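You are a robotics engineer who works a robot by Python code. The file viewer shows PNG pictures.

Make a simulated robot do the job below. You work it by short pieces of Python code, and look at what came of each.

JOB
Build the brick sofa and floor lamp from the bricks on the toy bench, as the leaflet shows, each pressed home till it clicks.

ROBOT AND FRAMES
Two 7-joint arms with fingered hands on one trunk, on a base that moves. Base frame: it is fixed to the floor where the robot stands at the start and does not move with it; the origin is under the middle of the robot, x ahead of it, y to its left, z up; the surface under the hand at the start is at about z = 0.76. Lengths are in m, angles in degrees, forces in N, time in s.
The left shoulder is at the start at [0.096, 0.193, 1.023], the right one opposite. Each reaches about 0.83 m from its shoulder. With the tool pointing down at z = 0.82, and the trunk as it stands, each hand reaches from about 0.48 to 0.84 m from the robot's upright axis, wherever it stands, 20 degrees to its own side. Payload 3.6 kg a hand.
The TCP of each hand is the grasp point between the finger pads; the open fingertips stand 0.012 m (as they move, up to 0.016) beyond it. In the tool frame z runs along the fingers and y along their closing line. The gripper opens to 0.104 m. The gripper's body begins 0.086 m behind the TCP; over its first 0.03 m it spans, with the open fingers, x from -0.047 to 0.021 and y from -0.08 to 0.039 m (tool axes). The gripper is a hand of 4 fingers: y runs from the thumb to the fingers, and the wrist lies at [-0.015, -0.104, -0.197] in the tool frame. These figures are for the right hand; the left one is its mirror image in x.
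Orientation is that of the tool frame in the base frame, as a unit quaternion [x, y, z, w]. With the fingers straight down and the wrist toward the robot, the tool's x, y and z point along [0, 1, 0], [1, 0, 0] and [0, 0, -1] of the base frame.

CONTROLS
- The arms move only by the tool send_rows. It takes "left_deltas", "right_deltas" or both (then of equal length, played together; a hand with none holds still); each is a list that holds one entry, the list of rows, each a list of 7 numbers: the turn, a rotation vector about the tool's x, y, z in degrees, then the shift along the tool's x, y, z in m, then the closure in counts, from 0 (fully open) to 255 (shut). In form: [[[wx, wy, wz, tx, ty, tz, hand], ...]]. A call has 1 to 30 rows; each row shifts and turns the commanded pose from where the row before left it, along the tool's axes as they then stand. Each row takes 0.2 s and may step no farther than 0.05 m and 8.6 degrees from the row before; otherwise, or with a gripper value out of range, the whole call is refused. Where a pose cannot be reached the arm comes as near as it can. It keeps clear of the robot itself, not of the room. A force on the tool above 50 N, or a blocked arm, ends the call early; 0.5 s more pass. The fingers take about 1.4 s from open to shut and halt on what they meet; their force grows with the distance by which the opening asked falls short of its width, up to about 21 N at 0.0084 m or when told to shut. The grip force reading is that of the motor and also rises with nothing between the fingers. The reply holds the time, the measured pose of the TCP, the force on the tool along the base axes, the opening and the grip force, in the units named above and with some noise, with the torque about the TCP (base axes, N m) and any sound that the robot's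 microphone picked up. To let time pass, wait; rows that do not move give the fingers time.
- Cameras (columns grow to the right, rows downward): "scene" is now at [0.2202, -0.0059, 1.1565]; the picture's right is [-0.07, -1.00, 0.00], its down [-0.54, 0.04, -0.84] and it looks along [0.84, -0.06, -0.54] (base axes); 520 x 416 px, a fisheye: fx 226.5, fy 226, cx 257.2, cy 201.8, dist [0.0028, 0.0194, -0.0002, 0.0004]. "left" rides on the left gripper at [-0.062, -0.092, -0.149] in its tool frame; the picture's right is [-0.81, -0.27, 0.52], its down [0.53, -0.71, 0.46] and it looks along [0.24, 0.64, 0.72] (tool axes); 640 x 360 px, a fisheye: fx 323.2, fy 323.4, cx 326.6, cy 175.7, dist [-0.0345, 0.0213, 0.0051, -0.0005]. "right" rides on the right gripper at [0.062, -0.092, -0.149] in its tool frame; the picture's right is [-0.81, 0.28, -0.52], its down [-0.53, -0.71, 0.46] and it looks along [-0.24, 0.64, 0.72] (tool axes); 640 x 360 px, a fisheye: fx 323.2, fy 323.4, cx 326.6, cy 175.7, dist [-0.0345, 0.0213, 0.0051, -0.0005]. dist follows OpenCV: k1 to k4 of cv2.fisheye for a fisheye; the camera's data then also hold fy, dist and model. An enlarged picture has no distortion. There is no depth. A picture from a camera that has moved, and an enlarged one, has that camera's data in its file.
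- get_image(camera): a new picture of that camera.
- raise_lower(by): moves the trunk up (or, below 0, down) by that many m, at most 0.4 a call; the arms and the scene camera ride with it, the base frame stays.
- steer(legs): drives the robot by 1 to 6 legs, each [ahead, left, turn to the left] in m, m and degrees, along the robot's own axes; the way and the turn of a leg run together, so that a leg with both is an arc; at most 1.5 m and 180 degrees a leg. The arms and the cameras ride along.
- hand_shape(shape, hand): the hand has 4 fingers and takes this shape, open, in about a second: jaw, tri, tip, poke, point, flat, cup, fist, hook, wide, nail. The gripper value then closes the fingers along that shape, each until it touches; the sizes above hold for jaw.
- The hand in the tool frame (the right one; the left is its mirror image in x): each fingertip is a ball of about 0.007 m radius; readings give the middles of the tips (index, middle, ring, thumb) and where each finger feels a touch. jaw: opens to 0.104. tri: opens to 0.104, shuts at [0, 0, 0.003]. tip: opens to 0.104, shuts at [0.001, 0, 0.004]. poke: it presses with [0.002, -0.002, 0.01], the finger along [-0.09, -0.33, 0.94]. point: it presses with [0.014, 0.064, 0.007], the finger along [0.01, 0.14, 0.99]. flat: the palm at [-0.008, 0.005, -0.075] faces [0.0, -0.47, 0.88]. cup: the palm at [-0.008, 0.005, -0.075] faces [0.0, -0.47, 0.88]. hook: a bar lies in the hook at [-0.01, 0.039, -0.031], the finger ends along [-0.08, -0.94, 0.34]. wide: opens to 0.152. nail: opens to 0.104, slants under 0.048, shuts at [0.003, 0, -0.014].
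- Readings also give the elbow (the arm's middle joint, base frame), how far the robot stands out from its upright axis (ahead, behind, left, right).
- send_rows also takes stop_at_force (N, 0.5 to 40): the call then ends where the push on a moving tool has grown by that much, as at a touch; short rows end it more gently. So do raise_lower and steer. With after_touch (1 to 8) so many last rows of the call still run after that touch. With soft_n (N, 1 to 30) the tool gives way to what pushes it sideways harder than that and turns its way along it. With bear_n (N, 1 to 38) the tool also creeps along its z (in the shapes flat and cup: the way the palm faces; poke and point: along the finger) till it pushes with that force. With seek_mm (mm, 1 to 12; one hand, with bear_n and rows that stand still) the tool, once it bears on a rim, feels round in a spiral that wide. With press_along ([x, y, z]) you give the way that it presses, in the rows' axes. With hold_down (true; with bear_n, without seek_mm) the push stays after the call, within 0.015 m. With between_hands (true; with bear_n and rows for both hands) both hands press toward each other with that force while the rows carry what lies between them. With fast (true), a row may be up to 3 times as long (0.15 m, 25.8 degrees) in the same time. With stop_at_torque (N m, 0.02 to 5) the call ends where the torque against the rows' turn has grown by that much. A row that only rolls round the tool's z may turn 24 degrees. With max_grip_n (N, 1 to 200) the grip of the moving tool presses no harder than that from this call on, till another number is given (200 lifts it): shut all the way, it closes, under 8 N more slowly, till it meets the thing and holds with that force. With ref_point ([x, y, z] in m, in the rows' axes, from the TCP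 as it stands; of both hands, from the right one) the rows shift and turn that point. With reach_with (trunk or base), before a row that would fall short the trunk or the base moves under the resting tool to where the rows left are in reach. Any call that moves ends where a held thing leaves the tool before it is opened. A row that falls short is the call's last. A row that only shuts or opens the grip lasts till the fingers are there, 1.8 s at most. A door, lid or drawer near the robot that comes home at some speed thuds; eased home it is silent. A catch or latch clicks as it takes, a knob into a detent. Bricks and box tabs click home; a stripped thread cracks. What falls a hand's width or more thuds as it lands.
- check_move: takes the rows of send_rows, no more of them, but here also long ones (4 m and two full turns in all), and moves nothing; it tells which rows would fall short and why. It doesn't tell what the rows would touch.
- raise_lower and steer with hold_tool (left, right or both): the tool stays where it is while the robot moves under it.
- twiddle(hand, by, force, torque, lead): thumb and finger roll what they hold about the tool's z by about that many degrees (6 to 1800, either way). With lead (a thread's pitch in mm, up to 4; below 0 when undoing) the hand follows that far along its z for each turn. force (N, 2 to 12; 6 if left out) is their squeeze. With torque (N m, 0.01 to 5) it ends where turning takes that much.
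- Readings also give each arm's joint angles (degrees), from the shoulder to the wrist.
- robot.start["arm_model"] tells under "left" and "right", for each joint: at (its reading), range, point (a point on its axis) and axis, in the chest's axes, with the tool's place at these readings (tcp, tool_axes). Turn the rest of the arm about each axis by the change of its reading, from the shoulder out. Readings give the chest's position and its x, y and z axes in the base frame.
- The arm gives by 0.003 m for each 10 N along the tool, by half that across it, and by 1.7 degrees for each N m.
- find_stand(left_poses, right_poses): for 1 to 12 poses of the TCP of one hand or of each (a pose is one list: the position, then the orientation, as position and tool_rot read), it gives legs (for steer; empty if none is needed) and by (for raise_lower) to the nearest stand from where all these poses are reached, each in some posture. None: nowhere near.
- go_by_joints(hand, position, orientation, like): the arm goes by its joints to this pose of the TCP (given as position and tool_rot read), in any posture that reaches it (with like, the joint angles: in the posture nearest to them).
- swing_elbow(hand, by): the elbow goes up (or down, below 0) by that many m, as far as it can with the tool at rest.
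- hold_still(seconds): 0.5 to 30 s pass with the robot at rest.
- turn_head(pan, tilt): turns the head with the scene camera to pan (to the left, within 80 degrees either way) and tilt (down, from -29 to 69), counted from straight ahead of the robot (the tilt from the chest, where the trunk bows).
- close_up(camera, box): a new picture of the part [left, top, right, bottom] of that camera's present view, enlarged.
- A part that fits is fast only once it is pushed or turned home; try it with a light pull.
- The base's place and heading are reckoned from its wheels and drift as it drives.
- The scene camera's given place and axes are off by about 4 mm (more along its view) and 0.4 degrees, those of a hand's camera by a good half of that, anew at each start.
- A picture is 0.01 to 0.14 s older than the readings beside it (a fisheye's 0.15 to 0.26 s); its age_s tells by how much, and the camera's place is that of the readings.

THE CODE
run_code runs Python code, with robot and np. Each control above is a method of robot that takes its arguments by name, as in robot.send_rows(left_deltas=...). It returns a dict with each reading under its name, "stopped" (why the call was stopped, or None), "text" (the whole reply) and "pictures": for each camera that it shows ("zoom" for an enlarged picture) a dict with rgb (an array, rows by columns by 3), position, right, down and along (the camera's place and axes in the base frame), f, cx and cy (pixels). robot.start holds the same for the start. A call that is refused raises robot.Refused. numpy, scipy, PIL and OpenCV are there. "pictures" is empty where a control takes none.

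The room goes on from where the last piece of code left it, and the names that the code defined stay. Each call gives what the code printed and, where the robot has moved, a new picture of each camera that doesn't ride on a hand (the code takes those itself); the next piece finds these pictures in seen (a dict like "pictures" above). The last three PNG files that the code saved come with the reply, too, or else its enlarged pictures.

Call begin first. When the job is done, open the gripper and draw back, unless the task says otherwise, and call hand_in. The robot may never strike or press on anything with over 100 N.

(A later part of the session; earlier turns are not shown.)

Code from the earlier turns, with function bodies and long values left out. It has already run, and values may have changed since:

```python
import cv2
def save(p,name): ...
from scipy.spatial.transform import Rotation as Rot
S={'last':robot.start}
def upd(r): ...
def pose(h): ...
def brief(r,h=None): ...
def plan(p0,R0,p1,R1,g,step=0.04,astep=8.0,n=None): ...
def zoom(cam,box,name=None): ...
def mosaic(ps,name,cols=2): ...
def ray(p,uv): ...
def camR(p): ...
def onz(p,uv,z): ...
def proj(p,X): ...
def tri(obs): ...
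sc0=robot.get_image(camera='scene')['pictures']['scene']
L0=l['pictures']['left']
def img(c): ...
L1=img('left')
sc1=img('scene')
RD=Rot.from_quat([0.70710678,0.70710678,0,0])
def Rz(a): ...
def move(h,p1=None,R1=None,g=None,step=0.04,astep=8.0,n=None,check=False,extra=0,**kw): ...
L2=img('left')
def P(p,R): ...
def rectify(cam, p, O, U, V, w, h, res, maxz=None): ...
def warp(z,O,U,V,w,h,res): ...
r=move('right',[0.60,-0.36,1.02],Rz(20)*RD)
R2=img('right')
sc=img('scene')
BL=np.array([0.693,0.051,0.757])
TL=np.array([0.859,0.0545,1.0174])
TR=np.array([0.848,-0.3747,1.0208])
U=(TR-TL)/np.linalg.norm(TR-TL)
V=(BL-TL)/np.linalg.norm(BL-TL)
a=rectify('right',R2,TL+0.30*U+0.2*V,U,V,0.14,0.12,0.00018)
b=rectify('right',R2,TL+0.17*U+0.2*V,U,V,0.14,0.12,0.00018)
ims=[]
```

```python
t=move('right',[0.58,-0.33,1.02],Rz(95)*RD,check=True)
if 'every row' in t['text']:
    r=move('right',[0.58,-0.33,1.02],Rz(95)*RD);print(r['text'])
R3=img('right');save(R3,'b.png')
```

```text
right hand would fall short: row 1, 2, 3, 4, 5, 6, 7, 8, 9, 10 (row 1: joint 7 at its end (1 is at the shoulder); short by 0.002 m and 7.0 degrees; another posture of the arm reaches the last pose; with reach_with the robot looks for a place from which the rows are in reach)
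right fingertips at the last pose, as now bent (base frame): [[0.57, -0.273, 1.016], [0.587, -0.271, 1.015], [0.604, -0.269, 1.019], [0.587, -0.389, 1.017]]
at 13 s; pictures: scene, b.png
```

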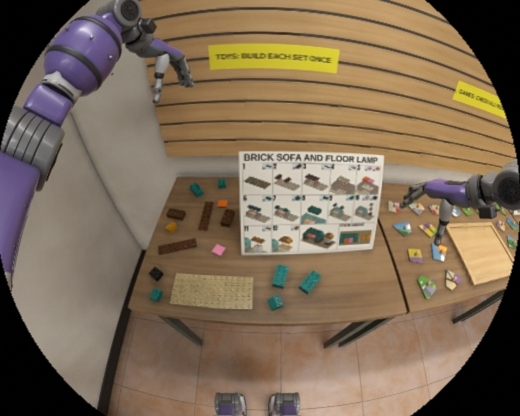

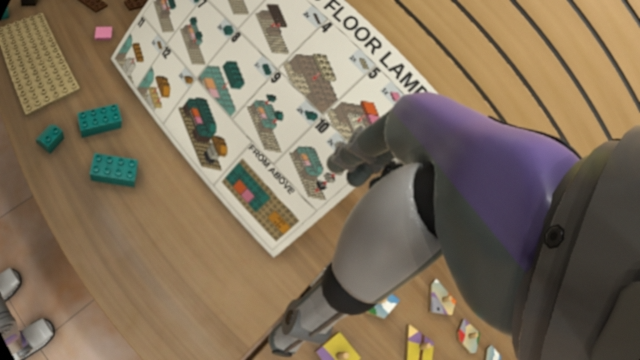

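```python
from scipy.optimize import least_squares
AM=robot.start['arm_model']
def chest(r=None):
    r=r or S['last'];M=np.array(r['chest axes']).T;u,_,vt=np.linalg.svd(M)
    return np.array(r['chest position']),u@vt
def fk(h,q,ch=None):
    m=AM[h];c,C=ch or chest()
    Rr=np.eye(3);t=np.zeros(3);pts=[]
    for i in range(7):
        a=np.array(m['axis'][i]);p=np.array(m['point'][i])
        pts.append(c+C@(Rr@p+t))
        Ri=Rot.from_rotvec(a/np.linalg.norm(a)*np.radians(q[i]-m['at'][i])).as_matrix()
        t=t+Rr@(p-Ri@p);Rr=Rr@Ri
    T=np.array(m['tool_axes']).T
    return c+C@(Rr@np.array(m['tcp'])+t),Rot.from_matrix(C@Rr@T),np.array(pts)
for h in ('left','right'):
    p,R,pts=fk(h,S['last'][h+'_joint angles']);print(p,pose(h)[0],np.degrees((R.inv()*pose(h)[1]).as_rotvec()),pts[3],S['last'][h+'_elbow'])
def ik(h,p,R,q0,ch=None,wq=0.0003,extra=None):
    rg=np.array(AM[h]['range']);q0=np.clip(np.array(q0,float),rg[:,0]+1,rg[:,1]-1)
    def f(q):
        pp,RR,pts=fk(h,q,ch)
        e=[*(pp-p)*10,*(RR.inv()*R).as_rotvec()*2,*(wq*(q-q0))]
        if extra is not None:e+=list(extra(q,pts,pp,RR))
        return np.array(e)
    s=least_squares(f,q0,bounds=(rg[:,0]+0.5,rg[:,1]-0.5))
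    pp,RR,pts=fk(h,s.x,ch)
    return s.x,np.linalg.norm(pp-p),np.degrees((RR.inv()*R).magnitude()),pts
for yaw in (-45,0,45,95):
    for q0 in ([100,50,-40,110,70,-100,40],[100,50,-40,110,-110,100,-130]):
        q,e,a,pts=ik('right',np.array([0.6,-0.3,1.02]),Rz(yaw)*RD,q0);print(yaw,q.round(0),round(e,4),round(a,1),pts[3])
```

```text
[0.8587 0.2003 1.199 ] [0.8592 0.2001 1.2003] [-0.0514 -0.0162 -0.0271] [0.5206 0.3063 1.2578] [0.5204, 0.3048, 1.2579]
[ 0.599  -0.359   1.0198] [ 0.598  -0.3586  1.0208] [ 0.1026 -0.1009  0.1047] [ 0.2348 -0.5031  1.2614] [0.2339, -0.5021, 1.2617]
-45 [  75.   66.  -47.  134.   46. -112.   94.] 0.0 0.0 [ 0.3588 -0.4695  1.1466]
-45 [  77.   67.  -50.  134. -133.  111.  -85.] 0.0 0.0 [ 0.3585 -0.4709  1.1516]
0 [ 80.  87. -56. 134.  61. -66.  52.] 0.0 0.0 [ 0.2755 -0.5027  1.2117]
0 [  80.   87.  -57.  134. -119.   66. -128.] 0.0 0.0 [ 0.2754 -0.5027  1.2118]
45 [ 79.  88. -55. 118. 100. -55. -18.] 0.0 0.0 [ 0.2729 -0.5031  1.2132]
45 [ 166.   83. -146.  128.  -98.   50. -171.] 0.0213 11.2 [ 0.2843 -0.5003  1.2474]
95 [  61.   57.  -16.   96.  102. -105.  -65.] 0.0 0.0 [ 0.3643 -0.4492  1.0984]
95 [ 157.   64. -146.  136. -117.   43. -171.] 0.0893 40.1 [ 0.3603 -0.4648  1.3078]
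at 13 s; pictures: none, as the robot has not moved
```

```python
r=move('right',[0.62,-0.36,1.2],RD);brief(r,'right')
def gbj(h,p,R,like=None):
    kw={} if like is None else dict(like=[float(x) for x in like])
    r=upd(robot.go_by_joints(hand=h,position=[float(x) for x in p],orientation=[float(x) for x in R.as_quat()],**kw))
    print(h,r[h+'_position'],r[h+'_joint angles'],r['stopped']);return r
q,e,a,pts=ik('right',np.array([0.6,-0.33,1.15]),Rz(60)*RD,[80,60,-30,100,90,-100,-20]);print(q,e,a)
r=gbj('right',[0.6,-0.33,1.15],Rz(60)*RD,q)
t=move('right',[0.52,-0.33,1.0],Rz(110)*RD,check=True)
```

```text
right pos [0.6238, -0.36, 1.1966] rot [0.705, 0.709, 0.0, -0.003] F [-0.4, 1.2, 0.2] w 0.1038 gf 0.0
stopped None clock 14.0
[ 74.8403  70.571  -15.5099 101.7838 106.3199 -97.5642 -29.6395] 1.0016216939994833e-05 0.0035759969975217424
right [0.5992, -0.331, 1.15] [77.5, 73.5, -21.4, 101.9, 108.6, -94.1, -30.5] None
every row is in reach
right fingertips at the last pose, as now bent (base frame): [[0.495, -0.277, 0.997], [0.511, -0.27, 0.996], [0.526, -0.263, 1.0], [0.541, -0.385, 0.998]]
at 20 s; pictures: scene
```

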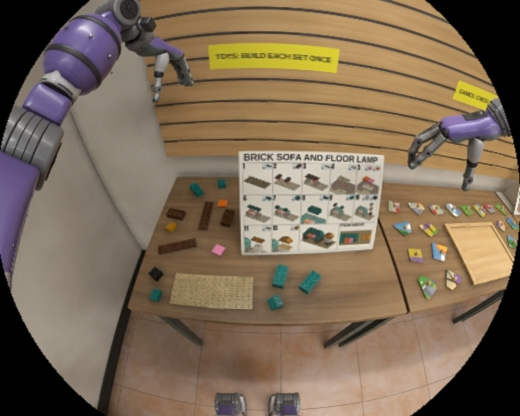

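```python
r=move('right',[0.52,-0.33,1.0],Rz(110)*RD);brief(r,'right')
R3=img('right');save(R3,'b.png')
```

```text
right pos [0.5209, -0.3302, 1.002] rot [-0.175, 0.985, 0.002, 0.002] F [-0.9, 0.8, -0.2] w 0.1038 gf 0.1
stopped None clock 21.5
at 22 s; pictures: scene, b.png
```

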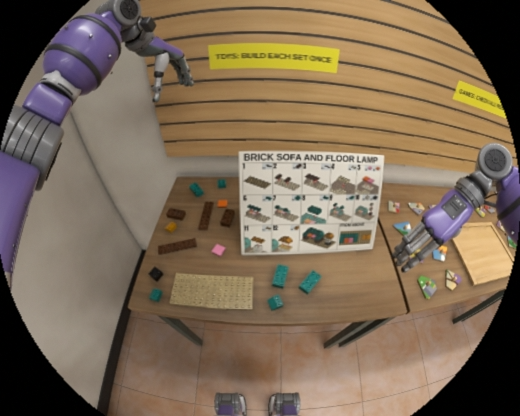

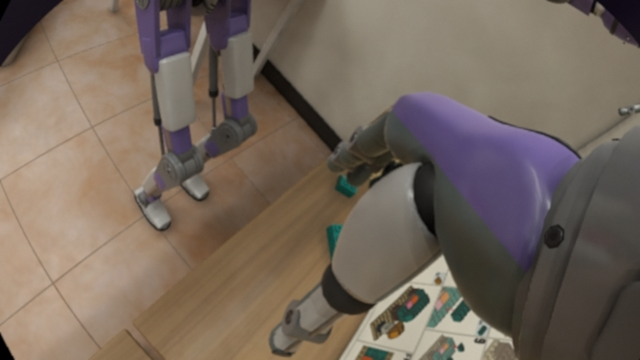

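```python
def ony(p,uv,y):
    d=ray(p,uv);t=(y-p['position'][1])/d[:,1]
    return np.squeeze(p['position']+d*t[:,None])
print(ony(R3,[[178,168],[203,165],[193,110],[190,50],[185,5],[165,228]],-0.14))
Rn=Rz(130)*RD*Rot.from_euler('x',-30,degrees=True)
t=move('right',[0.50,-0.30,1.0],Rn,check=True)
if 'every row' in t['text']:
    r=move('right',[0.50,-0.30,1.0],Rn);brief(r,'right')
R4=img('right');save(R4,'b.png')
```

```text
[[ 0.2634 -0.14    0.4939]
 [ 0.3224 -0.14    0.599 ]
 [ 0.2536 -0.14    0.6966]
 [ 0.201  -0.14    0.7975]
 [ 0.1548 -0.14    0.8575]
 [ 0.2773 -0.14    0.0958]]
every row is in reach
right fingertips at the last pose, as now bent (base frame): [[0.462, -0.263, 1.024], [0.475, -0.251, 1.024], [0.488, -0.241, 1.028], [0.532, -0.338, 0.967]]
right pos [0.5002, -0.3009, 0.9981] rot [-0.33, 0.908, 0.241, -0.09] F [-0.8, -0.4, -0.2] w 0.1038 gf 0.2
stopped None clock 23.2
at 23 s; pictures: scene, b.png
```

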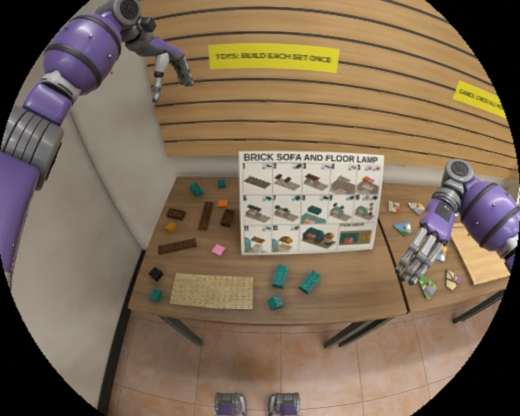

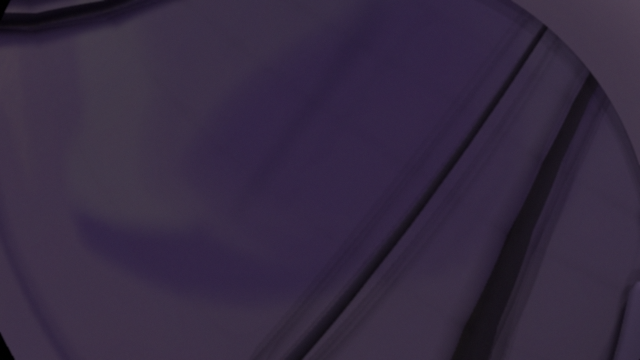

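```python
print(S['last']['right_joint angles'])
pn=[0.52,-0.46,1.2];Rn=Rz(110)*RD
t=move('right',pn,Rn,check=True)
if 'every row' in t['text']:
    r=move('right',pn,Rn);brief(r,'right');print(r['right_joint angles'])
R4=img('right');save(R4,'b.png')
```

```text
[64.5, 65.7, -42.1, 85.8, 136.3, -115.7, -101.1]
right hand would fall short: row 6, 7 (row 6: joint 1, 6 at its end (1 is at the shoulder); short by 0.026 m and 3.0 degrees; another posture of the arm reaches the last pose; with reach_with the robot looks for a place from which the rows are in reach)
right fingertips at the last pose, as now bent (base frame): [[0.495, -0.406, 1.197], [0.51, -0.399, 1.196], [0.526, -0.392, 1.2], [0.54, -0.514, 1.198]]
at 23 s; pictures: scene, b.png
```

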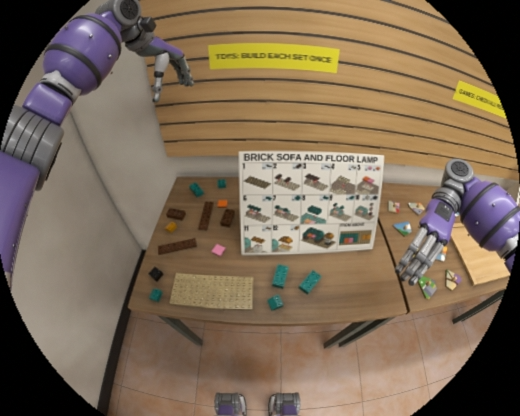

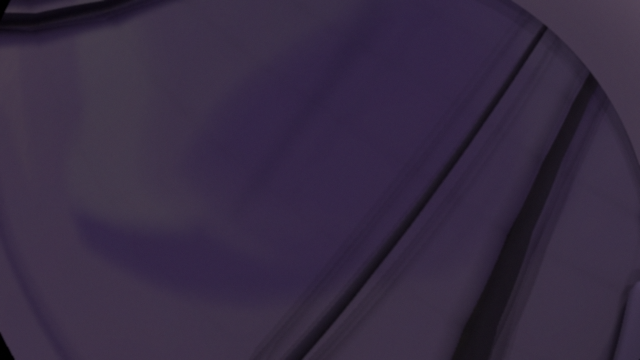

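```python
for pn,Rn in [([0.56,-0.46,1.1],Rz(100)*RD),([0.54,-0.40,1.08],Rz(100)*RD),([0.54,-0.35,1.05],Rz(100)*RD)]:
    t=move('right',pn,Rn,check=True)
    if 'every row' in t['text']:
        r=move('right',pn,Rn);brief(r,'right');print(r['right_joint angles']);break
R4=img('right');save(R4,'b.png')
```

```text
every row is in reach
right fingertips at the last pose, as now bent (base frame): [[0.544, -0.402, 1.097], [0.561, -0.398, 1.096], [0.577, -0.394, 1.1], [0.57, -0.516, 1.098]]
right pos [0.5585, -0.4574, 1.0984] rot [-0.086, 0.996, 0.002, 0.0] F [0.8, 0.6, -0.6] w 0.1038 gf 0.0
stopped None clock 25.0
[99.9, 78.5, -56.4, 72.7, 120.5, -115.0, -92.7]
at 25 s; pictures: scene, b.png
```

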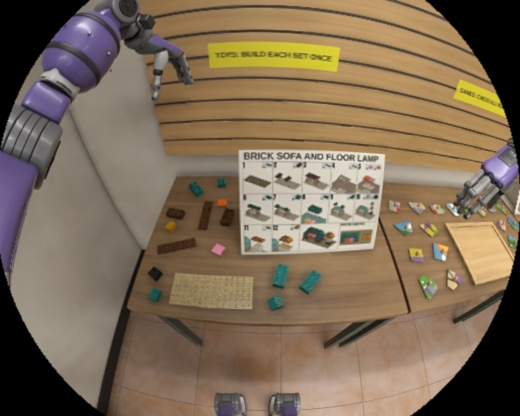

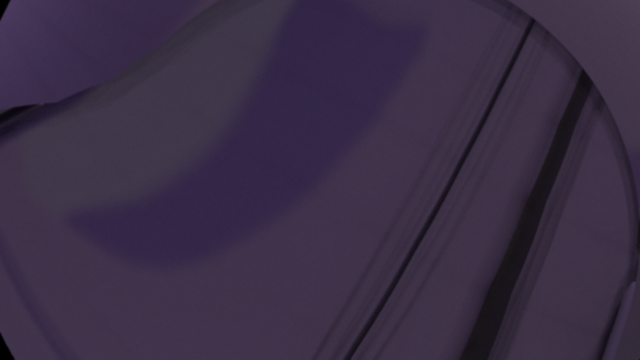

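```python
r=move('right',[0.58,-0.33,1.08],Rz(20)*RD);brief(r,'right');print(r['right_joint angles'],r['right_elbow'])
sc2=img('scene')
print('sign TL',tri([(sc0,[196,40]),(sc1,[201,95]),(sc2,[208,43])]))
print('sign BL',tri([(sc0,[197,64]),(sc1,[202,115]),(sc2,[209,68]),(L2,[237,84])]))
print('leaf TL',tri([(sc0,[221,121]),(sc1,[226,177]),(L2,[503,175]),(L1,[445,43])]))
print('leaf BL',tri([(sc0,[224,233]),(sc1,[231,267]),(L2,[575,284]),(L1,[507,166]),(L0,[501,113])]))
print('prop',tri([(L2,[490,230]),(L1,[462,116]),(L0,[444,61])]))
pn=[0.90,0.22,1.12];Rn=Rz(-40)*RD
t=move('left',pn,Rn,check=True)
```

```text
right pos [0.5825, -0.3312, 1.0802] rot [0.575, 0.818, -0.001, 0.001] F [0.1, 1.0, -1.4] w 0.1038 gf 0.0
stopped None clock 27.4
[88.3, 96.9, -53.5, 126.7, 90.9, -61.0, 13.4] [0.2287, -0.506, 1.2372]
sign TL (array([1.0489, 0.1473, 1.2799]), [array([-0.1,  0. ]), array([ 0.3, -0.1]), array([-0.3,  0.1])])
sign BL (array([1.082 , 0.1534, 1.1957]), [array([-0.1, -0.4]), array([ 0.6, -0.5]), array([ 0.8, -0.6]), array([0.3, 6.2])])
leaf TL (array([0.8498, 0.0506, 1.0232]), [array([ 0.9, -1.4]), array([ 1. , -0.4]), array([-0.6,  1.8]), array([-0.7,  2.8])])
leaf BL (array([0.699 , 0.0482, 0.7532]), [array([ 2.1, -2. ]), array([ 0.8, -1.7]), array([-0.5,  1.3]), array([0.1, 2.8]), array([-0.2,  3.7])])
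prop (array([0.895 , 0.0486, 0.7539]), [array([-0.3,  0.8]), array([ 0.5, -0.9]), array([-0.2,  0.5])])
left hand would fall short: row 3 (row 3: the arm is stretched; short by 0.021 m and 3.0 degrees; no clear posture reaches the last pose from here; it does with the base 0.1 m ahead and 0.0 to the left; it does with the tool turned by [23.0, -19.0, 0.0] degrees about the base axes; with reach_with the robot looks for a place from which the rows are in reach)
left fingertips at the last pose, as now bent (base frame): [[0.94, 0.176, 1.118], [0.952, 0.189, 1.117], [0.964, 0.201, 1.121], [0.855, 0.256, 1.119]]
at 27 s; pictures: scene
```

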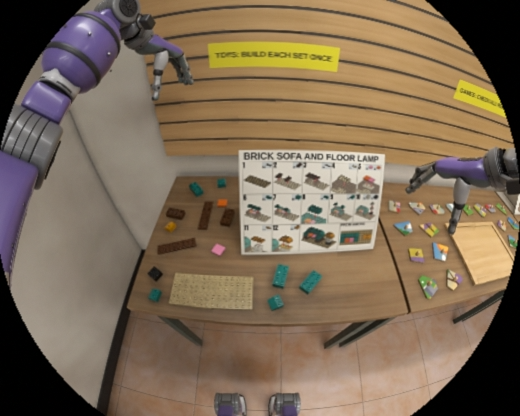

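```python
r=move('left',[0.62,0.27,1.08],RD);brief(r,'left')
r=upd(robot.steer(legs=[[-0.1,0.0,0]]));print(r['robot x, y, heading'])
r=upd(robot.raise_lower(by=-0.06));print(r['chest position'],r['chest axes'])
t=move('left',[0.55,0.2,0.88],RD,check=True)
r=move('left',[0.55,0.2,0.88],RD);print(r['text'])
L3=img('left');save(L3,'b.png')
```

```text
left pos [0.6204, 0.2684, 1.0829] rot [0.708, 0.706, 0.003, 0.002] F [0.7, 0.4, -0.7] w 0.1038 gf 0.0
stopped None clock 29.3
[0.0756, 0.0006, 0.2]
[0.1275, -0.0, 1.1652] [[0.8742, 0.0028, -0.4856], [-0.0032, 1.0, 0.0], [0.4856, 0.0015, 0.8742]]
every row is in reach
left fingertips at the last pose, as now bent (base frame): [[0.607, 0.194, 0.876], [0.608, 0.211, 0.875], [0.609, 0.228, 0.879], [0.49, 0.2, 0.878]]
clock: 33.9
left_position: [0.5487, 0.1995, 0.8795]
left_tool_rot: [0.708, 0.706, 0.0, -0.002]
left_contact_force: [0.2, 0.5, 0.5]
left_wrist_torque: [0.0, 0.01, 0.01]
left_grip_width: 0.1038
left_grasp_force: 0.1
left_shape: jaw
left_fingertips: [[-0.0064, 0.0579, 0.0029], [0.011, 0.0592, 0.0039], [0.0283, 0.0599, 0.0], [0.0004, -0.0581, 0.0022]]
left_joint angles: [62.6, 54.3, -40.3, 129.3, 35.6, -85.9, 53.7]
left_elbow: [0.2725, 0.4356, 1.0033]
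right_position: [0.4811, -0.3304, 1.0202]
right_tool_rot: [0.574, 0.819, -0.001, 0.0]
right_contact_force: [-0.1, 0.3, 0.4]
right_wrist_torque: [-0.04, 0.03, 0.01]
right_grip_width: 0.1038
right_grasp_force: 0.0
right_shape: jaw
right_fingertips: [[0.006, 0.0583, 0.0029], [-0.0116, 0.0592, 0.0044], [-0.0275, 0.0591, -0.0004], [0.0003, -0.0593, 0.0025]]
right_joint angles: [65.9, 106.7, -32.3, 129.0, 96.4, -49.7, 12.2]
right_elbow: [0.1227, -0.4949, 1.2313]
left joints allow a turn about the tool's z of: [230.0, -100.0]
trunk travel left (down, up): [-0.39, 0.146]
robot x, y, heading: [0.0753, 0.0006, 0.2]
stands out: [0.552, 0.261, 0.51, 0.568]
chest position: [0.1275, -0.0, 1.1652]
chest axes: [[0.8742, 0.0028, -0.4856], [-0.0032, 1.0, -0.0001], [0.4856, 0.0016, 0.8742]]
head pan, tilt: [-0.1, 45.1]
at 34 s; pictures: scene, b.png
```

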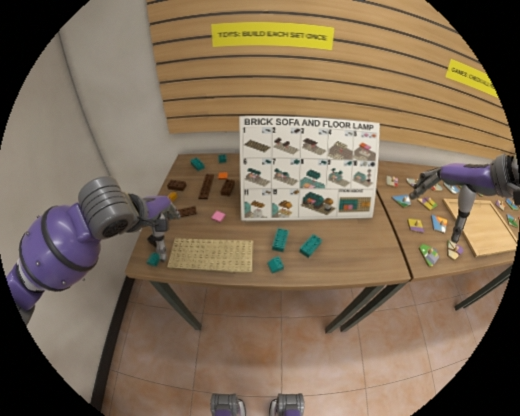

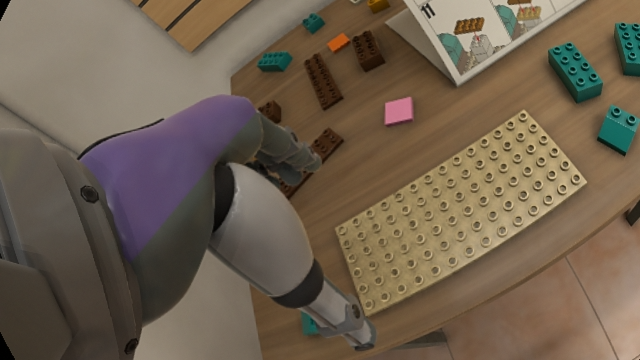

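```python
z=zoom('left',[330,95,600,360],'a.png');print({k:v for k,v in z.items() if k!='rgb'},z['rgb'].shape)
z2=zoom('left',[330,220,436,326],'b.png');print({k:v for k,v in z2.items() if k!='rgb'},z2['rgb'].shape)
print({k:v for k,v in L3.items() if k!='rgb'})
for k in range(4):
    p=img('left');print(p['position'],p['along'],p['right'])
```

```text
{'position': array([0.4564, 0.14  , 1.0288]), 'right': array([-0.2774, -0.8093, -0.5177]), 'down': array([-0.7138,  0.5342, -0.4527]), 'along': array([ 0.643 ,  0.2439, -0.726 ]), 'f': 469.8, 'cx': -5.2, 'cy': 185.0, 'age_s': 0.171} (640, 640, 3)
{'position': array([0.4564, 0.14  , 1.0288]), 'right': array([-0.2774, -0.8093, -0.5177]), 'down': array([-0.7138,  0.5342, -0.4527]), 'along': array([ 0.643 ,  0.2439, -0.726 ]), 'f': 1633.4, 'cx': -4.2, 'cy': -225.6, 'age_s': 0.171} (640, 640, 3)
{'position': array([0.4564, 0.14  , 1.0288]), 'right': array([-0.2774, -0.8093, -0.5177]), 'down': array([-0.7138,  0.5342, -0.4527]), 'along': array([ 0.643 ,  0.2439, -0.726 ]), 'f': 323.2, 'cx': 326.6, 'cy': 175.7, 'fy': 323.4, 'dist': array([-0.0345,  0.0213,  0.0051, -0.0005]), 'model': 'fisheye', 'age_s': 0.171}
[0.4564 0.14   1.0288] [ 0.643   0.2439 -0.726 ] [-0.2774 -0.8093 -0.5177]
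[0.4564 0.14   1.0288] [ 0.643   0.2439 -0.726 ] [-0.2774 -0.8093 -0.5177]
[0.4564 0.14   1.0288] [ 0.643   0.2439 -0.726 ] [-0.2774 -0.8093 -0.5177]
[0.4564 0.14   1.0288] [ 0.643   0.2439 -0.726 ] [-0.2774 -0.8093 -0.5177]
at 34 s; pictures: a.png, b.png
```

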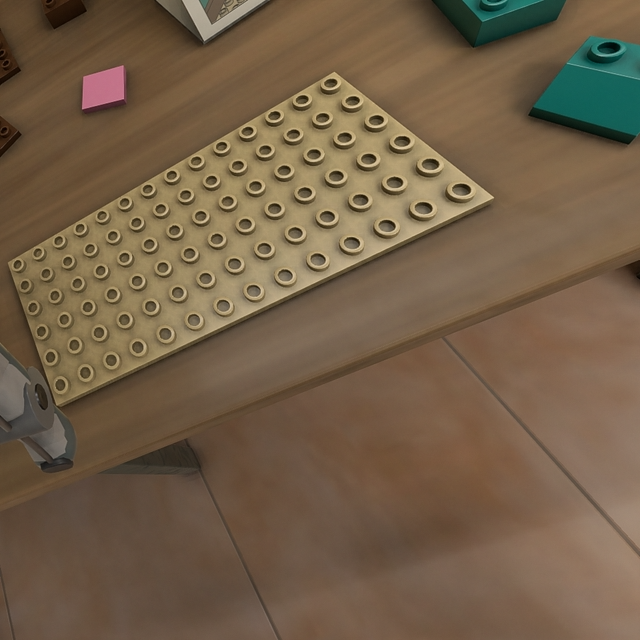

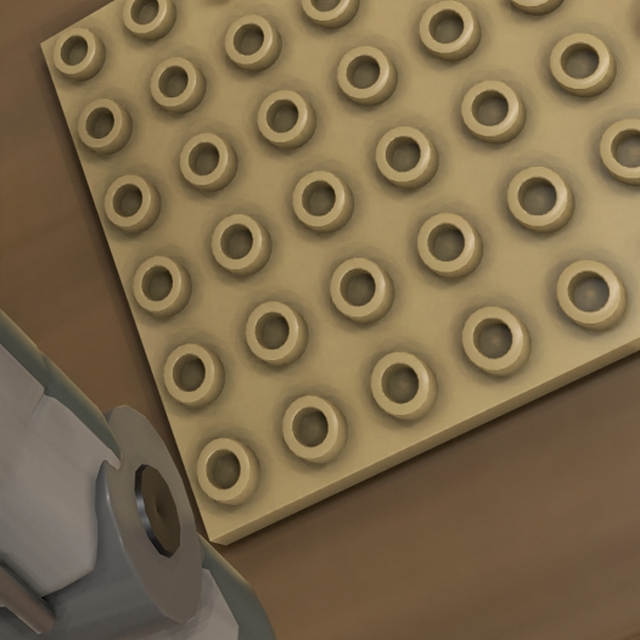

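```python
from scipy import ndimage as ndi
PIT=0.016
def zoompts(cam,p,X,margin=8,minw=0):
    uv=proj(p,X);lo=uv.min(0)-margin;hi=uv.max(0)+margin;c=(lo+hi)/2;s=max(max(hi-lo)/2,minw/2)
    H,W=p['rgb'].shape[:2]
    b=[max(0,c[0]-s),max(0,c[1]-s),min(W,c[0]+s),min(H,c[1]+s)]
    return zoom(cam,[round(x) for x in b])
def gray(z):
    if 'g' not in z:
        a=z['rgb'].astype(np.float32).mean(2);z['g']=np.log(cv2.GaussianBlur(a,(0,0),0.6)+12)
    return z['g']
def patch(z,C,ex,ey,half,res):
    n=int(round(half/res));g=np.arange(-n,n+1)*res
    uu,vv=np.meshgrid(g,g);X=C+uu.reshape(-1,1)*ex+vv.reshape(-1,1)*ey
    m=proj(z,X).astype(np.float32).reshape(2*n+1,2*n+1,2)
    H,W=z['rgb'].shape[:2]
    ok=m[...,0].min()>=0 and m[...,1].min()>=0 and m[...,0].max()<W and m[...,1].max()<H
    return cv2.remap(gray(z),m[...,0],m[...,1],cv2.INTER_LINEAR,borderMode=cv2.BORDER_REPLICATE),ok
# corner studs (pixels in z): i=0,j=0 front-left ; i=13
obj=np.array([[0,0,0],[13,0,0],[13,5,0],[0,5,0]],float)*PIT
uv=np.array([[61,384],[460,190],[330,83],[18,264]],float)
print(onz(z,uv,0.765))
def fitpose(obs,t0,R0,fixtilt=False,fixz=None,loss='soft_l1',fs=1.0):
    # obs: list of (picture, model pts Nx3, uv Nx2)
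    def un(x):
        t=t0+x[:3]; rv=x[3:].copy()
        if fixtilt: rv[:2]=0
        if fixz is not None: t=np.array([t[0],t[1],fixz])
        return t,Rot.from_rotvec(rv)*R0
    def f(x):
        t,R=un(x);return np.concatenate([(proj(p,R.apply(M)+t)-u).ravel() for p,M,u in obs]+[x*1e-3])
    s=least_squares(f,np.zeros(6),loss=loss,f_scale=fs,x_scale=[.001]*3+[.01]*3)
    t,R=un(s.x);return t,R,f(s.x)[:-6]
t,R,e=fitpose([(z,obj,uv)],np.array([0.53,0.23,0.765]),Rz(-90));print(t,R.as_euler('xyz',degrees=True),e)
ex,ey=R.apply([1,0,0]),R.apply([0,1,0])
ims=[]
for (i,j) in [(0,0),(1,1),(2,2),(1,3)]:
    a,ok=patch(z2,t+R.apply([i*PIT,j*PIT,0]),ex,ey,0.01,0.00005);a=np.clip(np.exp(a)-12,0,255).astype(np.uint8);ims.append(np.dstack([a]*3))
mosaic(ims,'a.png',4)
```

```text
[[0.5367 0.2348 0.765 ]
 [0.5329 0.0229 0.765 ]
 [0.6152 0.0211 0.765 ]
 [0.6187 0.2336 0.765 ]]
[0.5353 0.2332 0.7696] [  0.6732  -0.1412 -91.0503] [ 0.0033 -0.0013 -0.0956 -0.0479  0.1572  0.0036 -0.0488  0.069 ]
at 34 s; pictures: a.png
```

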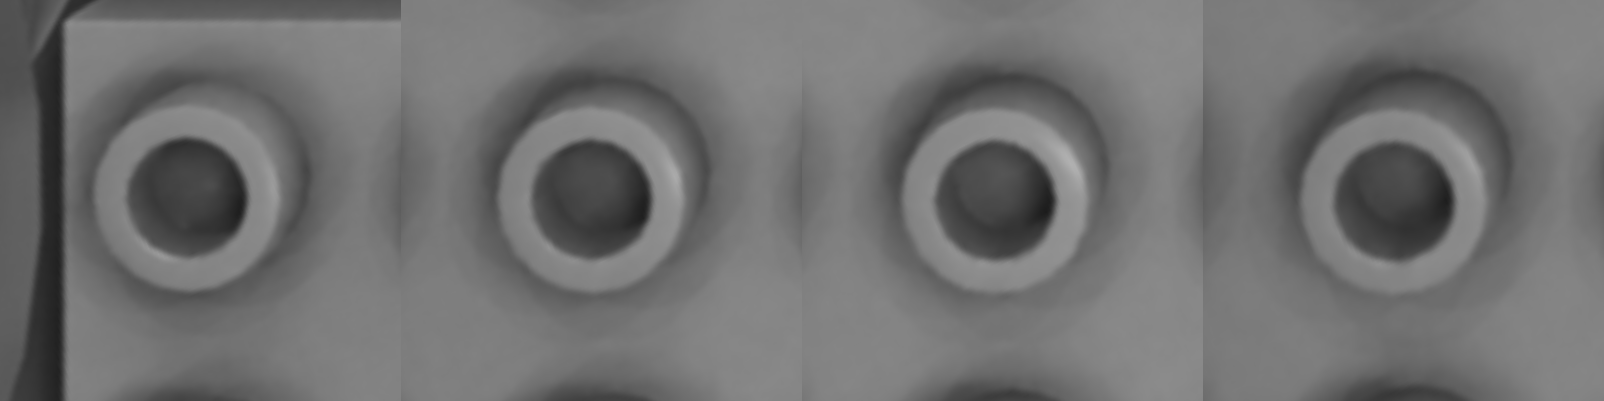

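```python
RES=0.00012
def _kern():
    n=int(0.0055/RES);g=np.arange(-n,n+1)*RES;u,v=np.meshgrid(g,g);r=np.hypot(u,v)+1e-9
    w=np.exp(-0.5*((r-0.003)/0.00018)**2);w/=w.sum()
    w2=np.exp(-0.5*((r-0.00465)/0.00018)**2);w2/=w2.sum()
    w=w-0.35*w2
    return (w*u/r).astype(np.float32),(w*v/r).astype(np.float32),n
KX,KY,KN=_kern()
def findstud(z,C,ex,ey,search=0.004):
    a,ok=patch(z,C,ex,ey,0.0056+search,RES)
    H,W=z['rgb'].shape[:2];u=proj(z,[C+0.005*ex,C-0.005*ex,C+0.005*ey,C-0.005*ey])
    if u.min()<0 or u[:,0].max()>W-1 or u[:,1].max()>H-1: return None,0
    a=cv2.GaussianBlur(a,(0,0),1.0)
    gx=cv2.Sobel(a,cv2.CV_32F,1,0)/8;gy=cv2.Sobel(a,cv2.CV_32F,0,1)/8
    m=np.hypot(gx,gy);s=1/(m+0.02)
    c=cv2.matchTemplate(gx*s,KX,cv2.TM_CCORR)+cv2.matchTemplate(gy*s,KY,cv2.TM_CCORR)
    iy,ix=np.unravel_index(c.argmax(),c.shape);n=(c.shape[0]-1)/2
    if not(0<iy<c.shape[0]-1 and 0<ix<c.shape[1]-1): return None,0
    dx=0.5*(c[iy,ix-1]-c[iy,ix+1])/(c[iy,ix-1]-2*c[iy,ix]+c[iy,ix+1]);dy=0.5*(c[iy-1,ix]-c[iy+1,ix])/(c[iy-1,ix]-2*c[iy,ix]+c[iy+1,ix])
    X=C+(ix+dx-n)*RES*ex+(iy+dy-n)*RES*ey
    return proj(z,X)[0],float(c[iy,ix])
def detect(z,M,t,R,search=0.004,thr=0.3):
    ex,ey=R.apply([1,0,0]),R.apply([0,1,0]);Ms=[];U=[];Sc=[]
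    for m in M:
        u,s=findstud(z,t+R.apply(m),ex,ey,search)
        if u is not None and s>thr: Ms.append(m);U.append(u);Sc.append(s)
    return np.array(Ms).reshape(-1,3),np.array(U).reshape(-1,2),np.array(Sc)
MB=np.array([[i*PIT,j*PIT,0] for i in range(14) for j in range(6)])
m,u,s=detect(z,MB,t,R);print(len(m),s.min(),s.mean())
m2,u2,s2=detect(z2,MB,t,R);print(len(m2),s2.min(),s2.mean())
t,R,e=fitpose([(z,m,u)],t,R);print(t,R.as_euler('xyz',degrees=True),e.std())
t_,R_,e=fitpose([(z2,m2,u2)],t,R);print(t_,R_.as_euler('xyz',degrees=True),e.std())
t_,R_,e=fitpose([(z,m,u),(z2,m2,u2)],t,R);print(t_,R_.as_euler('xyz',degrees=True),e.std())
BP=[t,R]
```

```text
84 0.8777530193328857 0.9643090154443469
25 1.0234084129333496 1.054731478691101
[0.5347 0.2331 0.7716] [  0.3417   0.1252 -90.963 ] 0.03550921068478937
[0.5345 0.2331 0.7716] [  0.2792   0.1271 -90.9591] 0.03146753808732391
[0.5346 0.2331 0.7713] [  0.3931   0.0665 -90.9241] 0.16045151730326163
at 34 s; pictures: none, as the robot has not moved
```

```python
def Rx(a): return Rot.from_euler('x',a,degrees=True)
def Ry(a): return Rot.from_euler('y',a,degrees=True)
def still(s=0.5): return upd(robot.hold_still(seconds=s))
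CAL={'left':[],'right':[],'scene':[]}
def calview(cam):
    p=img(cam);X=BP[0]+BP[1].apply(MB);uv=proj(p,X);H,W=p['rgb'].shape[:2]
    vis=(uv[:,0]>3)&(uv[:,0]<W-3)&(uv[:,1]>3)&(uv[:,1]<H-3)
    z=zoompts(cam,p,X[vis]);m,u,s=detect(z,MB,BP[0],BP[1],search=0.0065,thr=0.6)
    if len(m)<8: print('few',len(m));return p,z
    t,R,e=fitpose([(z,m,u)],BP[0],BP[1],fs=0.2)
    m,u,s=detect(z,MB,t,R,search=0.001,thr=0.6);t,R,e=fitpose([(z,m,u)],t,R,fs=0.2)
    CAL[cam].append((z,m,u,S['last']));print(cam,len(m),t,R.as_euler('xyz',degrees=True),round(float(np.median(abs(e))),3));return p,z
ims=[]
for pn,Rn in [([0.55,0.2,0.88],RD),([0.58,0.22,0.85],Rz(25)*RD),([0.6,0.18,0.86],Rz(-30)*RD),([0.62,0.14,0.88],Rz(-60)*RD),([0.6,0.2,0.9],Ry(-20)*RD),([0.62,0.2,0.88],Ry(15)*RD),([0.58,0.22,0.88],Rx(-20)*RD),([0.58,0.2,0.88],Rx(20)*RD),([0.6,0.25,0.98],RD),([0.57,0.14,0.85],RD)]:
    r=move('left',pn,Rn);r=still();print(r['left_joint angles'])
    p,z=calview('left');ims.append(p['rgb'][::2,::2])
mosaic(ims,'a.png',4)
```

```text
[62.8, 54.2, -40.3, 129.2, 35.8, -85.9, 53.6]
left 84 [0.5351 0.232  0.7712] [  0.3119   0.056  -90.7906] 0.027
[62.7, 44.7, -42.1, 119.9, 21.7, -97.9, 70.3]
left 82 [0.5348 0.2337 0.7719] [  0.1471   0.3081 -90.6596] 0.045
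[69.4, 51.7, -44.2, 111.3, 54.6, -66.7, 15.6]
left 81 [0.5352 0.2315 0.7724] [  0.3092  -0.1026 -90.7149] 0.025
[79.8, 43.8, -47.7, 96.1, 77.3, -69.6, -22.4]
left 81 [0.536  0.2303 0.7713] [  0.2734  -0.1085 -90.6064] 0.032
[53.3, 51.8, -35.5, 129.7, 13.9, -72.1, 54.6]
left 84 [0.5339 0.233  0.772 ] [  0.4102   0.2144 -90.7624] 0.025
[76.1, 38.6, -39.3, 100.3, 45.3, -95.5, 36.7]
left 82 [0.5366 0.2329 0.7711] [  0.3345   0.1734 -90.8031] 0.037
[48.4, 55.5, -20.2, 118.2, 53.7, -66.2, 43.0]
left 78 [0.5341 0.2313 0.7711] [  0.0674   0.0688 -90.5943] 0.025
[70.1, 39.8, -48.4, 121.5, 18.2, -104.0, 41.7]
left 84 [0.5343 0.2325 0.7721] [  0.3015   0.1809 -90.8366] 0.021
[72.2, 49.5, -25.6, 118.5, 46.8, -95.9, 37.8]
left 84 [0.5344 0.2321 0.7725] [  0.1864   0.3807 -90.7267] 0.046
[60.9, 38.3, -41.5, 123.3, 24.2, -91.4, 50.7]
left 66 [0.5348 0.2326 0.7725] [  0.2862   0.1285 -90.7582] 0.022
at 52 s; pictures: scene, a.png
```

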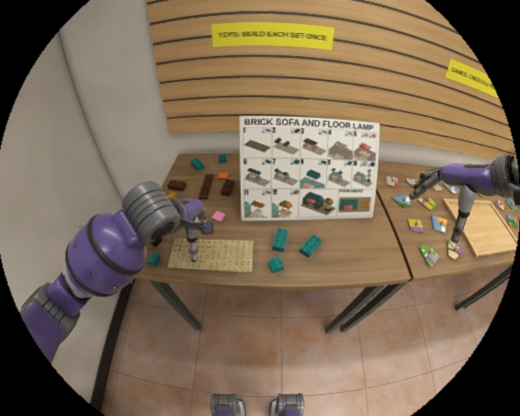

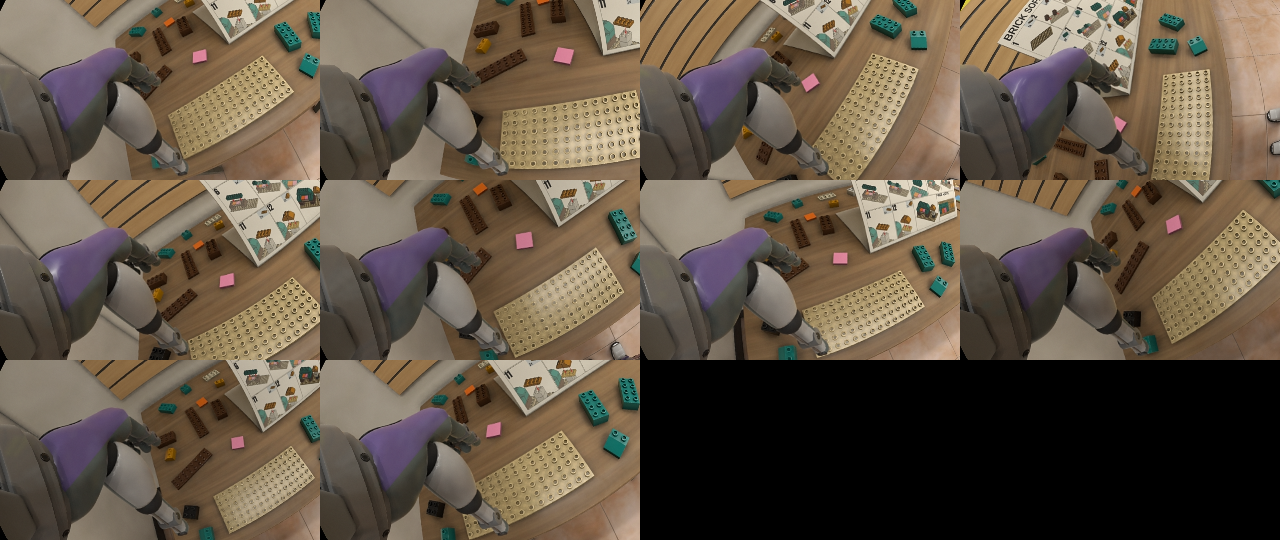

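```python
r=move('left',[0.56,0.36,0.98],RD)
r=move('right',[0.56,-0.15,0.98],RD);print(r['right_joint angles'])
ims=[]
for pn,Rn in [([0.57,0.03,0.88],RD),([0.58,0.02,0.85],Rz(-25)*RD),([0.6,0.06,0.86],Rz(30)*RD),([0.6,0.08,0.88],Rz(60)*RD),([0.6,0.02,0.9],Ry(-20)*RD),([0.6,0.03,0.88],Ry(15)*RD),([0.58,0.02,0.88],Rx(20)*RD),([0.58,0.03,0.88],Rx(-20)*RD),([0.6,0.0,0.98],RD),([0.57,0.1,0.85],RD)]:
    r=move('right',pn,Rn);r=still();print(r['right_joint angles'])
    p,z=calview('right');ims.append(p['rgb'][::2,::2])
mosaic(ims,'a.png',4)
r=move('right',[0.55,-0.25,0.98],RD)
```

```text
[82.7, 43.9, -42.9, 129.5, 44.7, -104.7, 58.1]
[82.1, 15.9, -65.0, 111.5, 21.7, -103.1, 69.4]
right 84 [0.5295 0.2323 0.7737] [  0.0958  -0.1159 -90.73  ] 0.028
[81.0, 9.6, -67.7, 101.1, 15.1, -112.8, 88.9]
right 69 [0.5296 0.2335 0.7746] [ -0.1546  -0.2622 -90.6146] 0.064
[87.6, 19.6, -70.1, 101.7, 36.1, -75.6, 44.0]
right 81 [0.5297 0.2286 0.773 ] [  0.1572  -0.183  -90.8525] 0.031
[93.3, 19.2, -70.0, 92.4, 61.7, -64.2, 7.1]
right 82 [0.5309 0.2286 0.7747] [  0.211   -0.0432 -90.7378] 0.027
[80.1, 19.7, -70.7, 117.0, 0.6, -96.6, 71.9]
right 84 [0.5288 0.2311 0.7711] [  0.1874  -0.3276 -90.7222] 0.03
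[87.5, 11.4, -59.6, 92.9, 37.1, -101.7, 60.8]
right 80 [0.5301 0.2317 0.7736] [  0.0501  -0.3623 -90.6551] 0.037
[72.7, 25.6, -55.1, 116.1, 26.7, -83.5, 72.1]
right 79 [0.5285 0.2305 0.7728] [ -0.0611  -0.3237 -90.6673] 0.028
[94.7, 6.8, -79.6, 98.0, 25.1, -111.6, 68.5]
right 83 [0.5286 0.2323 0.7725] [ -0.0403  -0.2723 -90.7399] 0.038
[101.6, 21.4, -66.4, 110.2, 42.1, -103.5, 71.8]
right 77 [0.5284 0.2313 0.7745] [  0.06    -0.3349 -90.7213] 0.031
[91.2, 6.8, -80.2, 98.4, 25.9, -95.4, 82.2]
right 67 [0.5295 0.2315 0.7744] [ -0.0757  -0.3485 -90.7999] 0.034
at 79 s; pictures: scene, a.png
```

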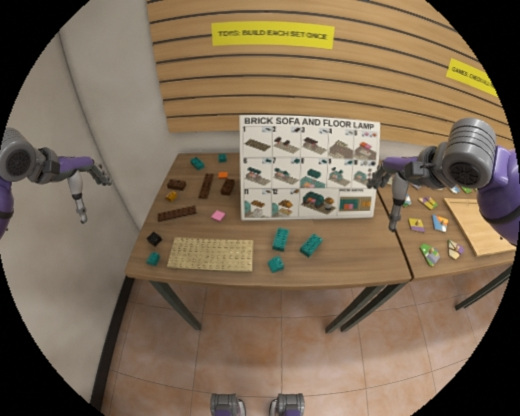

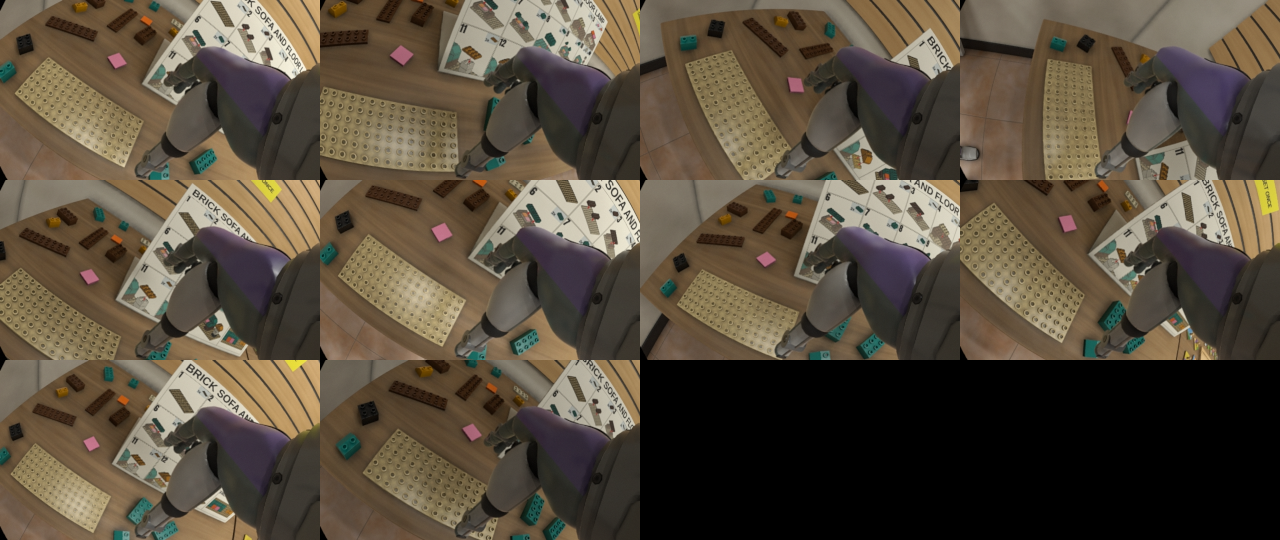

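```python
def calscene():
    p=img('scene');X=BP[0]+BP[1].apply(MB);z=zoompts('scene',p,X)
    best=None
    for dx in (-0.006,0,0.006):
        m,u,s=detect(z,MB,BP[0]+[dx,0,0],BP[1],search=0.0065,thr=0.5)
        if len(m)>8:
            t,R,e=fitpose([(z,m,u)],BP[0],BP[1],fs=0.2)
            m,u,s=detect(z,MB,t,R,search=0.001,thr=0.5)
            if best is None or len(m)>len(best[0]): best=(m,u,t,R)
    m,u,t,R=best;t,R,e=fitpose([(z,m,u)],t,R,fs=0.2)
    CAL['scene'].append((z,m,u,S['last']));print(len(m),t,R.as_euler('xyz',degrees=True),round(float(np.median(abs(e))),3));return z
for pan,tilt in [(0,45),(40,45),(40,68),(0,68),(-15,35),(15,50)]:
    upd(robot.turn_head(pan=pan,tilt=tilt));still();z=calscene()
save(z,'a.png')
```

```text
84 [0.5273 0.2295 0.7688] [ -0.1684  -0.0294 -90.7755] 0.023
84 [0.5285 0.2264 0.7686] [ -0.1143  -0.1469 -90.7671] 0.018
84 [0.5286 0.2267 0.7694] [ -0.1387  -0.1521 -90.7498] 0.019
84 [0.5281 0.2299 0.7695] [ -0.192   -0.0173 -90.7607] 0.02
84 [0.5278 0.2309 0.7687] [ -0.1226   0.001  -90.79  ] 0.023
84 [0.5276 0.2284 0.7687] [ -0.1561  -0.0824 -90.7761] 0.022
at 90 s; pictures: scene, a.png
```

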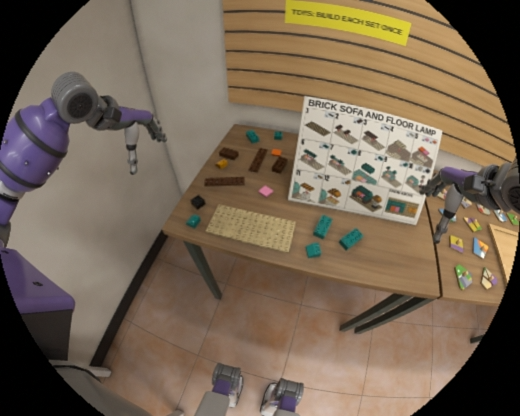

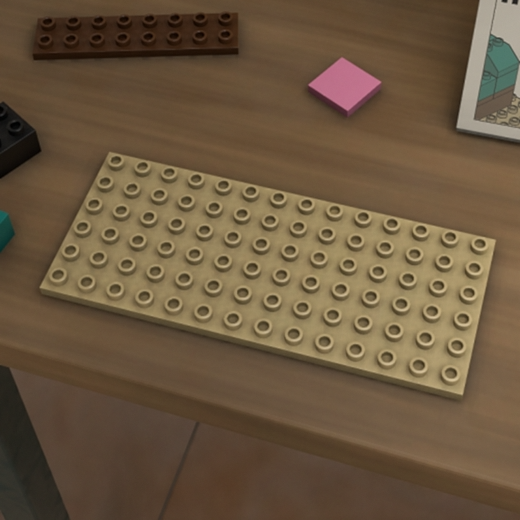

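```python
# pixel-centre convention, from zooms of different strength of one view
p=img('scene');X=BP[0]+BP[1].apply(MB);t,R,_=fitpose([CAL['scene'][-1][:3]],*BP)
zs=[zoompts('scene',p,X,margin=40),zoompts('scene',p,X),zoompts('scene',p,X[:30],minw=87)]
ds=[(z,)+detect(z,MB,t,R,search=0.001,thr=0.4)[:2] for z in zs]
for off in (-0.5,0,0.5):
    e=fitpose([(z,m,u+off) for z,m,u in ds],t,R)[2];print(off,e.std(),[z['f'] for z in zs])
def corr(p,x):
    C=camR(p);q=dict(p);q['position']=p['position']+C@x[:3];C2=C@Rot.from_rotvec(x[3:]).as_matrix()
    q['right'],q['down'],q['along']=C2[:,0],C2[:,1],C2[:,2];return q
def solvecal(off,fitscale=True):
    views=[]
    for c in CAL:
        for z,m,u,_ in CAL[c]:
            t,R,e=fitpose([(z,m,u+off)],*BP,fs=0.1);C=camR(z)
            ctr=t+R.apply(MB.mean(0));views.append((c,z,C.T@(ctr-z['position']),C.T@R.as_matrix()))
    names=list(CAL)
    def f(x):
        out=[];sc=1+x[22] if fitscale else 1
        for c,z,tc,Rc in views:
            k=names.index(c);q=corr(z,x[6*k:6*k+6]);C=camR(q)
            out+=list((q['position']+C@tc*sc-x[18:21])/0.0005)+list((Rot.from_matrix(C@Rc)*Rz(x[21]).inv()).as_rotvec()/np.radians(0.1))
        for k in range(3): out+=list(x[6*k:6*k+3]/0.004)+list(x[6*k+3:6*k+6]/np.radians(0.4))
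        out.append(x[22]/0.02)
        return np.array(out)
    x0=np.zeros(23);x0[18:22]=[0.572,0.127,0.77,-90.7]
    s=least_squares(f,x0,x_scale='jac');x=s.x;sd=np.sqrt(np.diag(np.linalg.inv(s.jac.T@s.jac)))
    for k in range(3): print(names[k],x[6*k:6*k+3]*1000,np.degrees(x[6*k+3:6*k+6]),'sd',sd[6*k:6*k+3]*1000)
    print('plate',x[18:22],'scale',x[22],sd[18:]);e=s.fun[:6*len(views)].reshape(-1,6)
    return x,e
x,e=solvecal(0.5);print((e*[.5,.5,.5,.1,.1,.1]).round(2))
x,e=solvecal(0.0);print((e*[.5,.5,.5,.1,.1,.1]).std(0))
```

```text
-0.5 0.19276821364434166 [640.0, 1129.5, 1278.3]
0 0.09772146125349318 [640.0, 1129.5, 1278.3]
0.5 0.11804388984137491 [640.0, 1129.5, 1278.3]
left [ 1.0177  0.0685 -0.5851] [-0.1254  0.2013 -0.0039] sd [0.393  0.363  0.4034]
right [ 0.5886 -0.3377  5.2037] [ 0.1152 -0.1757  0.2123] sd [0.3665 0.3718 0.409 ]
scene [-0.6838 -3.5329  1.0844] [ 0.2396 -0.0512 -0.0069] sd [0.4902 0.4991 0.5643]
plate [  0.5718   0.1264   0.7706 -90.7487] scale 0.0018839189994896526 [0.0003 0.0003 0.0005 0.0568 0.0011]
[[ 0.19 -0.59 -0.56 -0.09 -0.03 -0.06]
 [ 0.85  0.66 -0.31  0.04 -0.06  0.09]
 [ 0.    0.05  1.12 -0.1   0.03  0.  ]
 [ 0.97  0.15 -0.04  0.05 -0.    0.11]
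 [-0.77  0.49 -0.39  0.05 -0.03 -0.08]
 [ 1.33  0.31 -0.23  0.04 -0.15 -0.03]
 [-0.57 -1.49 -0.25 -0.08  0.15  0.05]
 [-0.67  0.4  -0.07  0.02  0.02 -0.01]
 [-0.87 -0.69  0.03  0.21  0.05  0.  ]
 [ 0.06  0.26  0.69 -0.01  0.01 -0.03]
 [ 0.39  0.82  0.03  0.16 -0.06 -0.01]
 [-0.18  0.29  1.    0.    0.02  0.08]
 [ 0.22 -0.92 -0.71  0.07 -0.03 -0.13]
 [ 0.36  0.93  0.57  0.12 -0.02 -0.03]
 [ 0.52 -0.48 -0.51 -0.08 -0.06  0.08]
 [ 0.11  0.3  -0.62 -0.08 -0.04 -0.  ]
 [-0.48  0.45 -0.83 -0.05  0.1   0.04]
 [-0.53 -0.4  -0.33 -0.01  0.07 -0.01]
 [-0.69  0.28  1.13 -0.04  0.01  0.  ]
 [ 0.24 -0.21  0.67 -0.07  0.07 -0.08]
 [-0.22 -0.29  0.23 -0.01 -0.03  0.  ]
 [-0.56 -0.29 -0.16  0.   -0.05  0.  ]
 [-0.3   0.17 -0.43  0.02 -0.02  0.01]
 [ 0.86  0.17 -0.29  0.02 -0.03  0.01]
 [-0.12 -0.27  0.33 -0.03 -0.04 -0.  ]
 [-0.17 -0.11 -0.04 -0.01 -0.04 -0.  ]]
left [ 1.0388  0.1971 -0.3615] [-0.1716  0.2558 -0.0285] sd [0.3929 0.363  0.4034]
right [ 0.9778 -0.431   5.2547] [ 0.0525 -0.2008  0.1853] sd [0.3665 0.3718 0.409 ]
scene [-0.4576 -3.5292  1.0834] [ 0.2143 -0.0456 -0.0175] sd [0.4902 0.4991 0.5644]
plate [  0.5718   0.1264   0.7705 -90.734 ] scale 0.002000652097072593 [0.0003 0.0003 0.0005 0.0569 0.0011]
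[0.5857 0.5558 0.5375 0.076  0.073  0.0566]
at 90 s; pictures: 211_zoom.png, 212_zoom.png, 213_zoom.png
```

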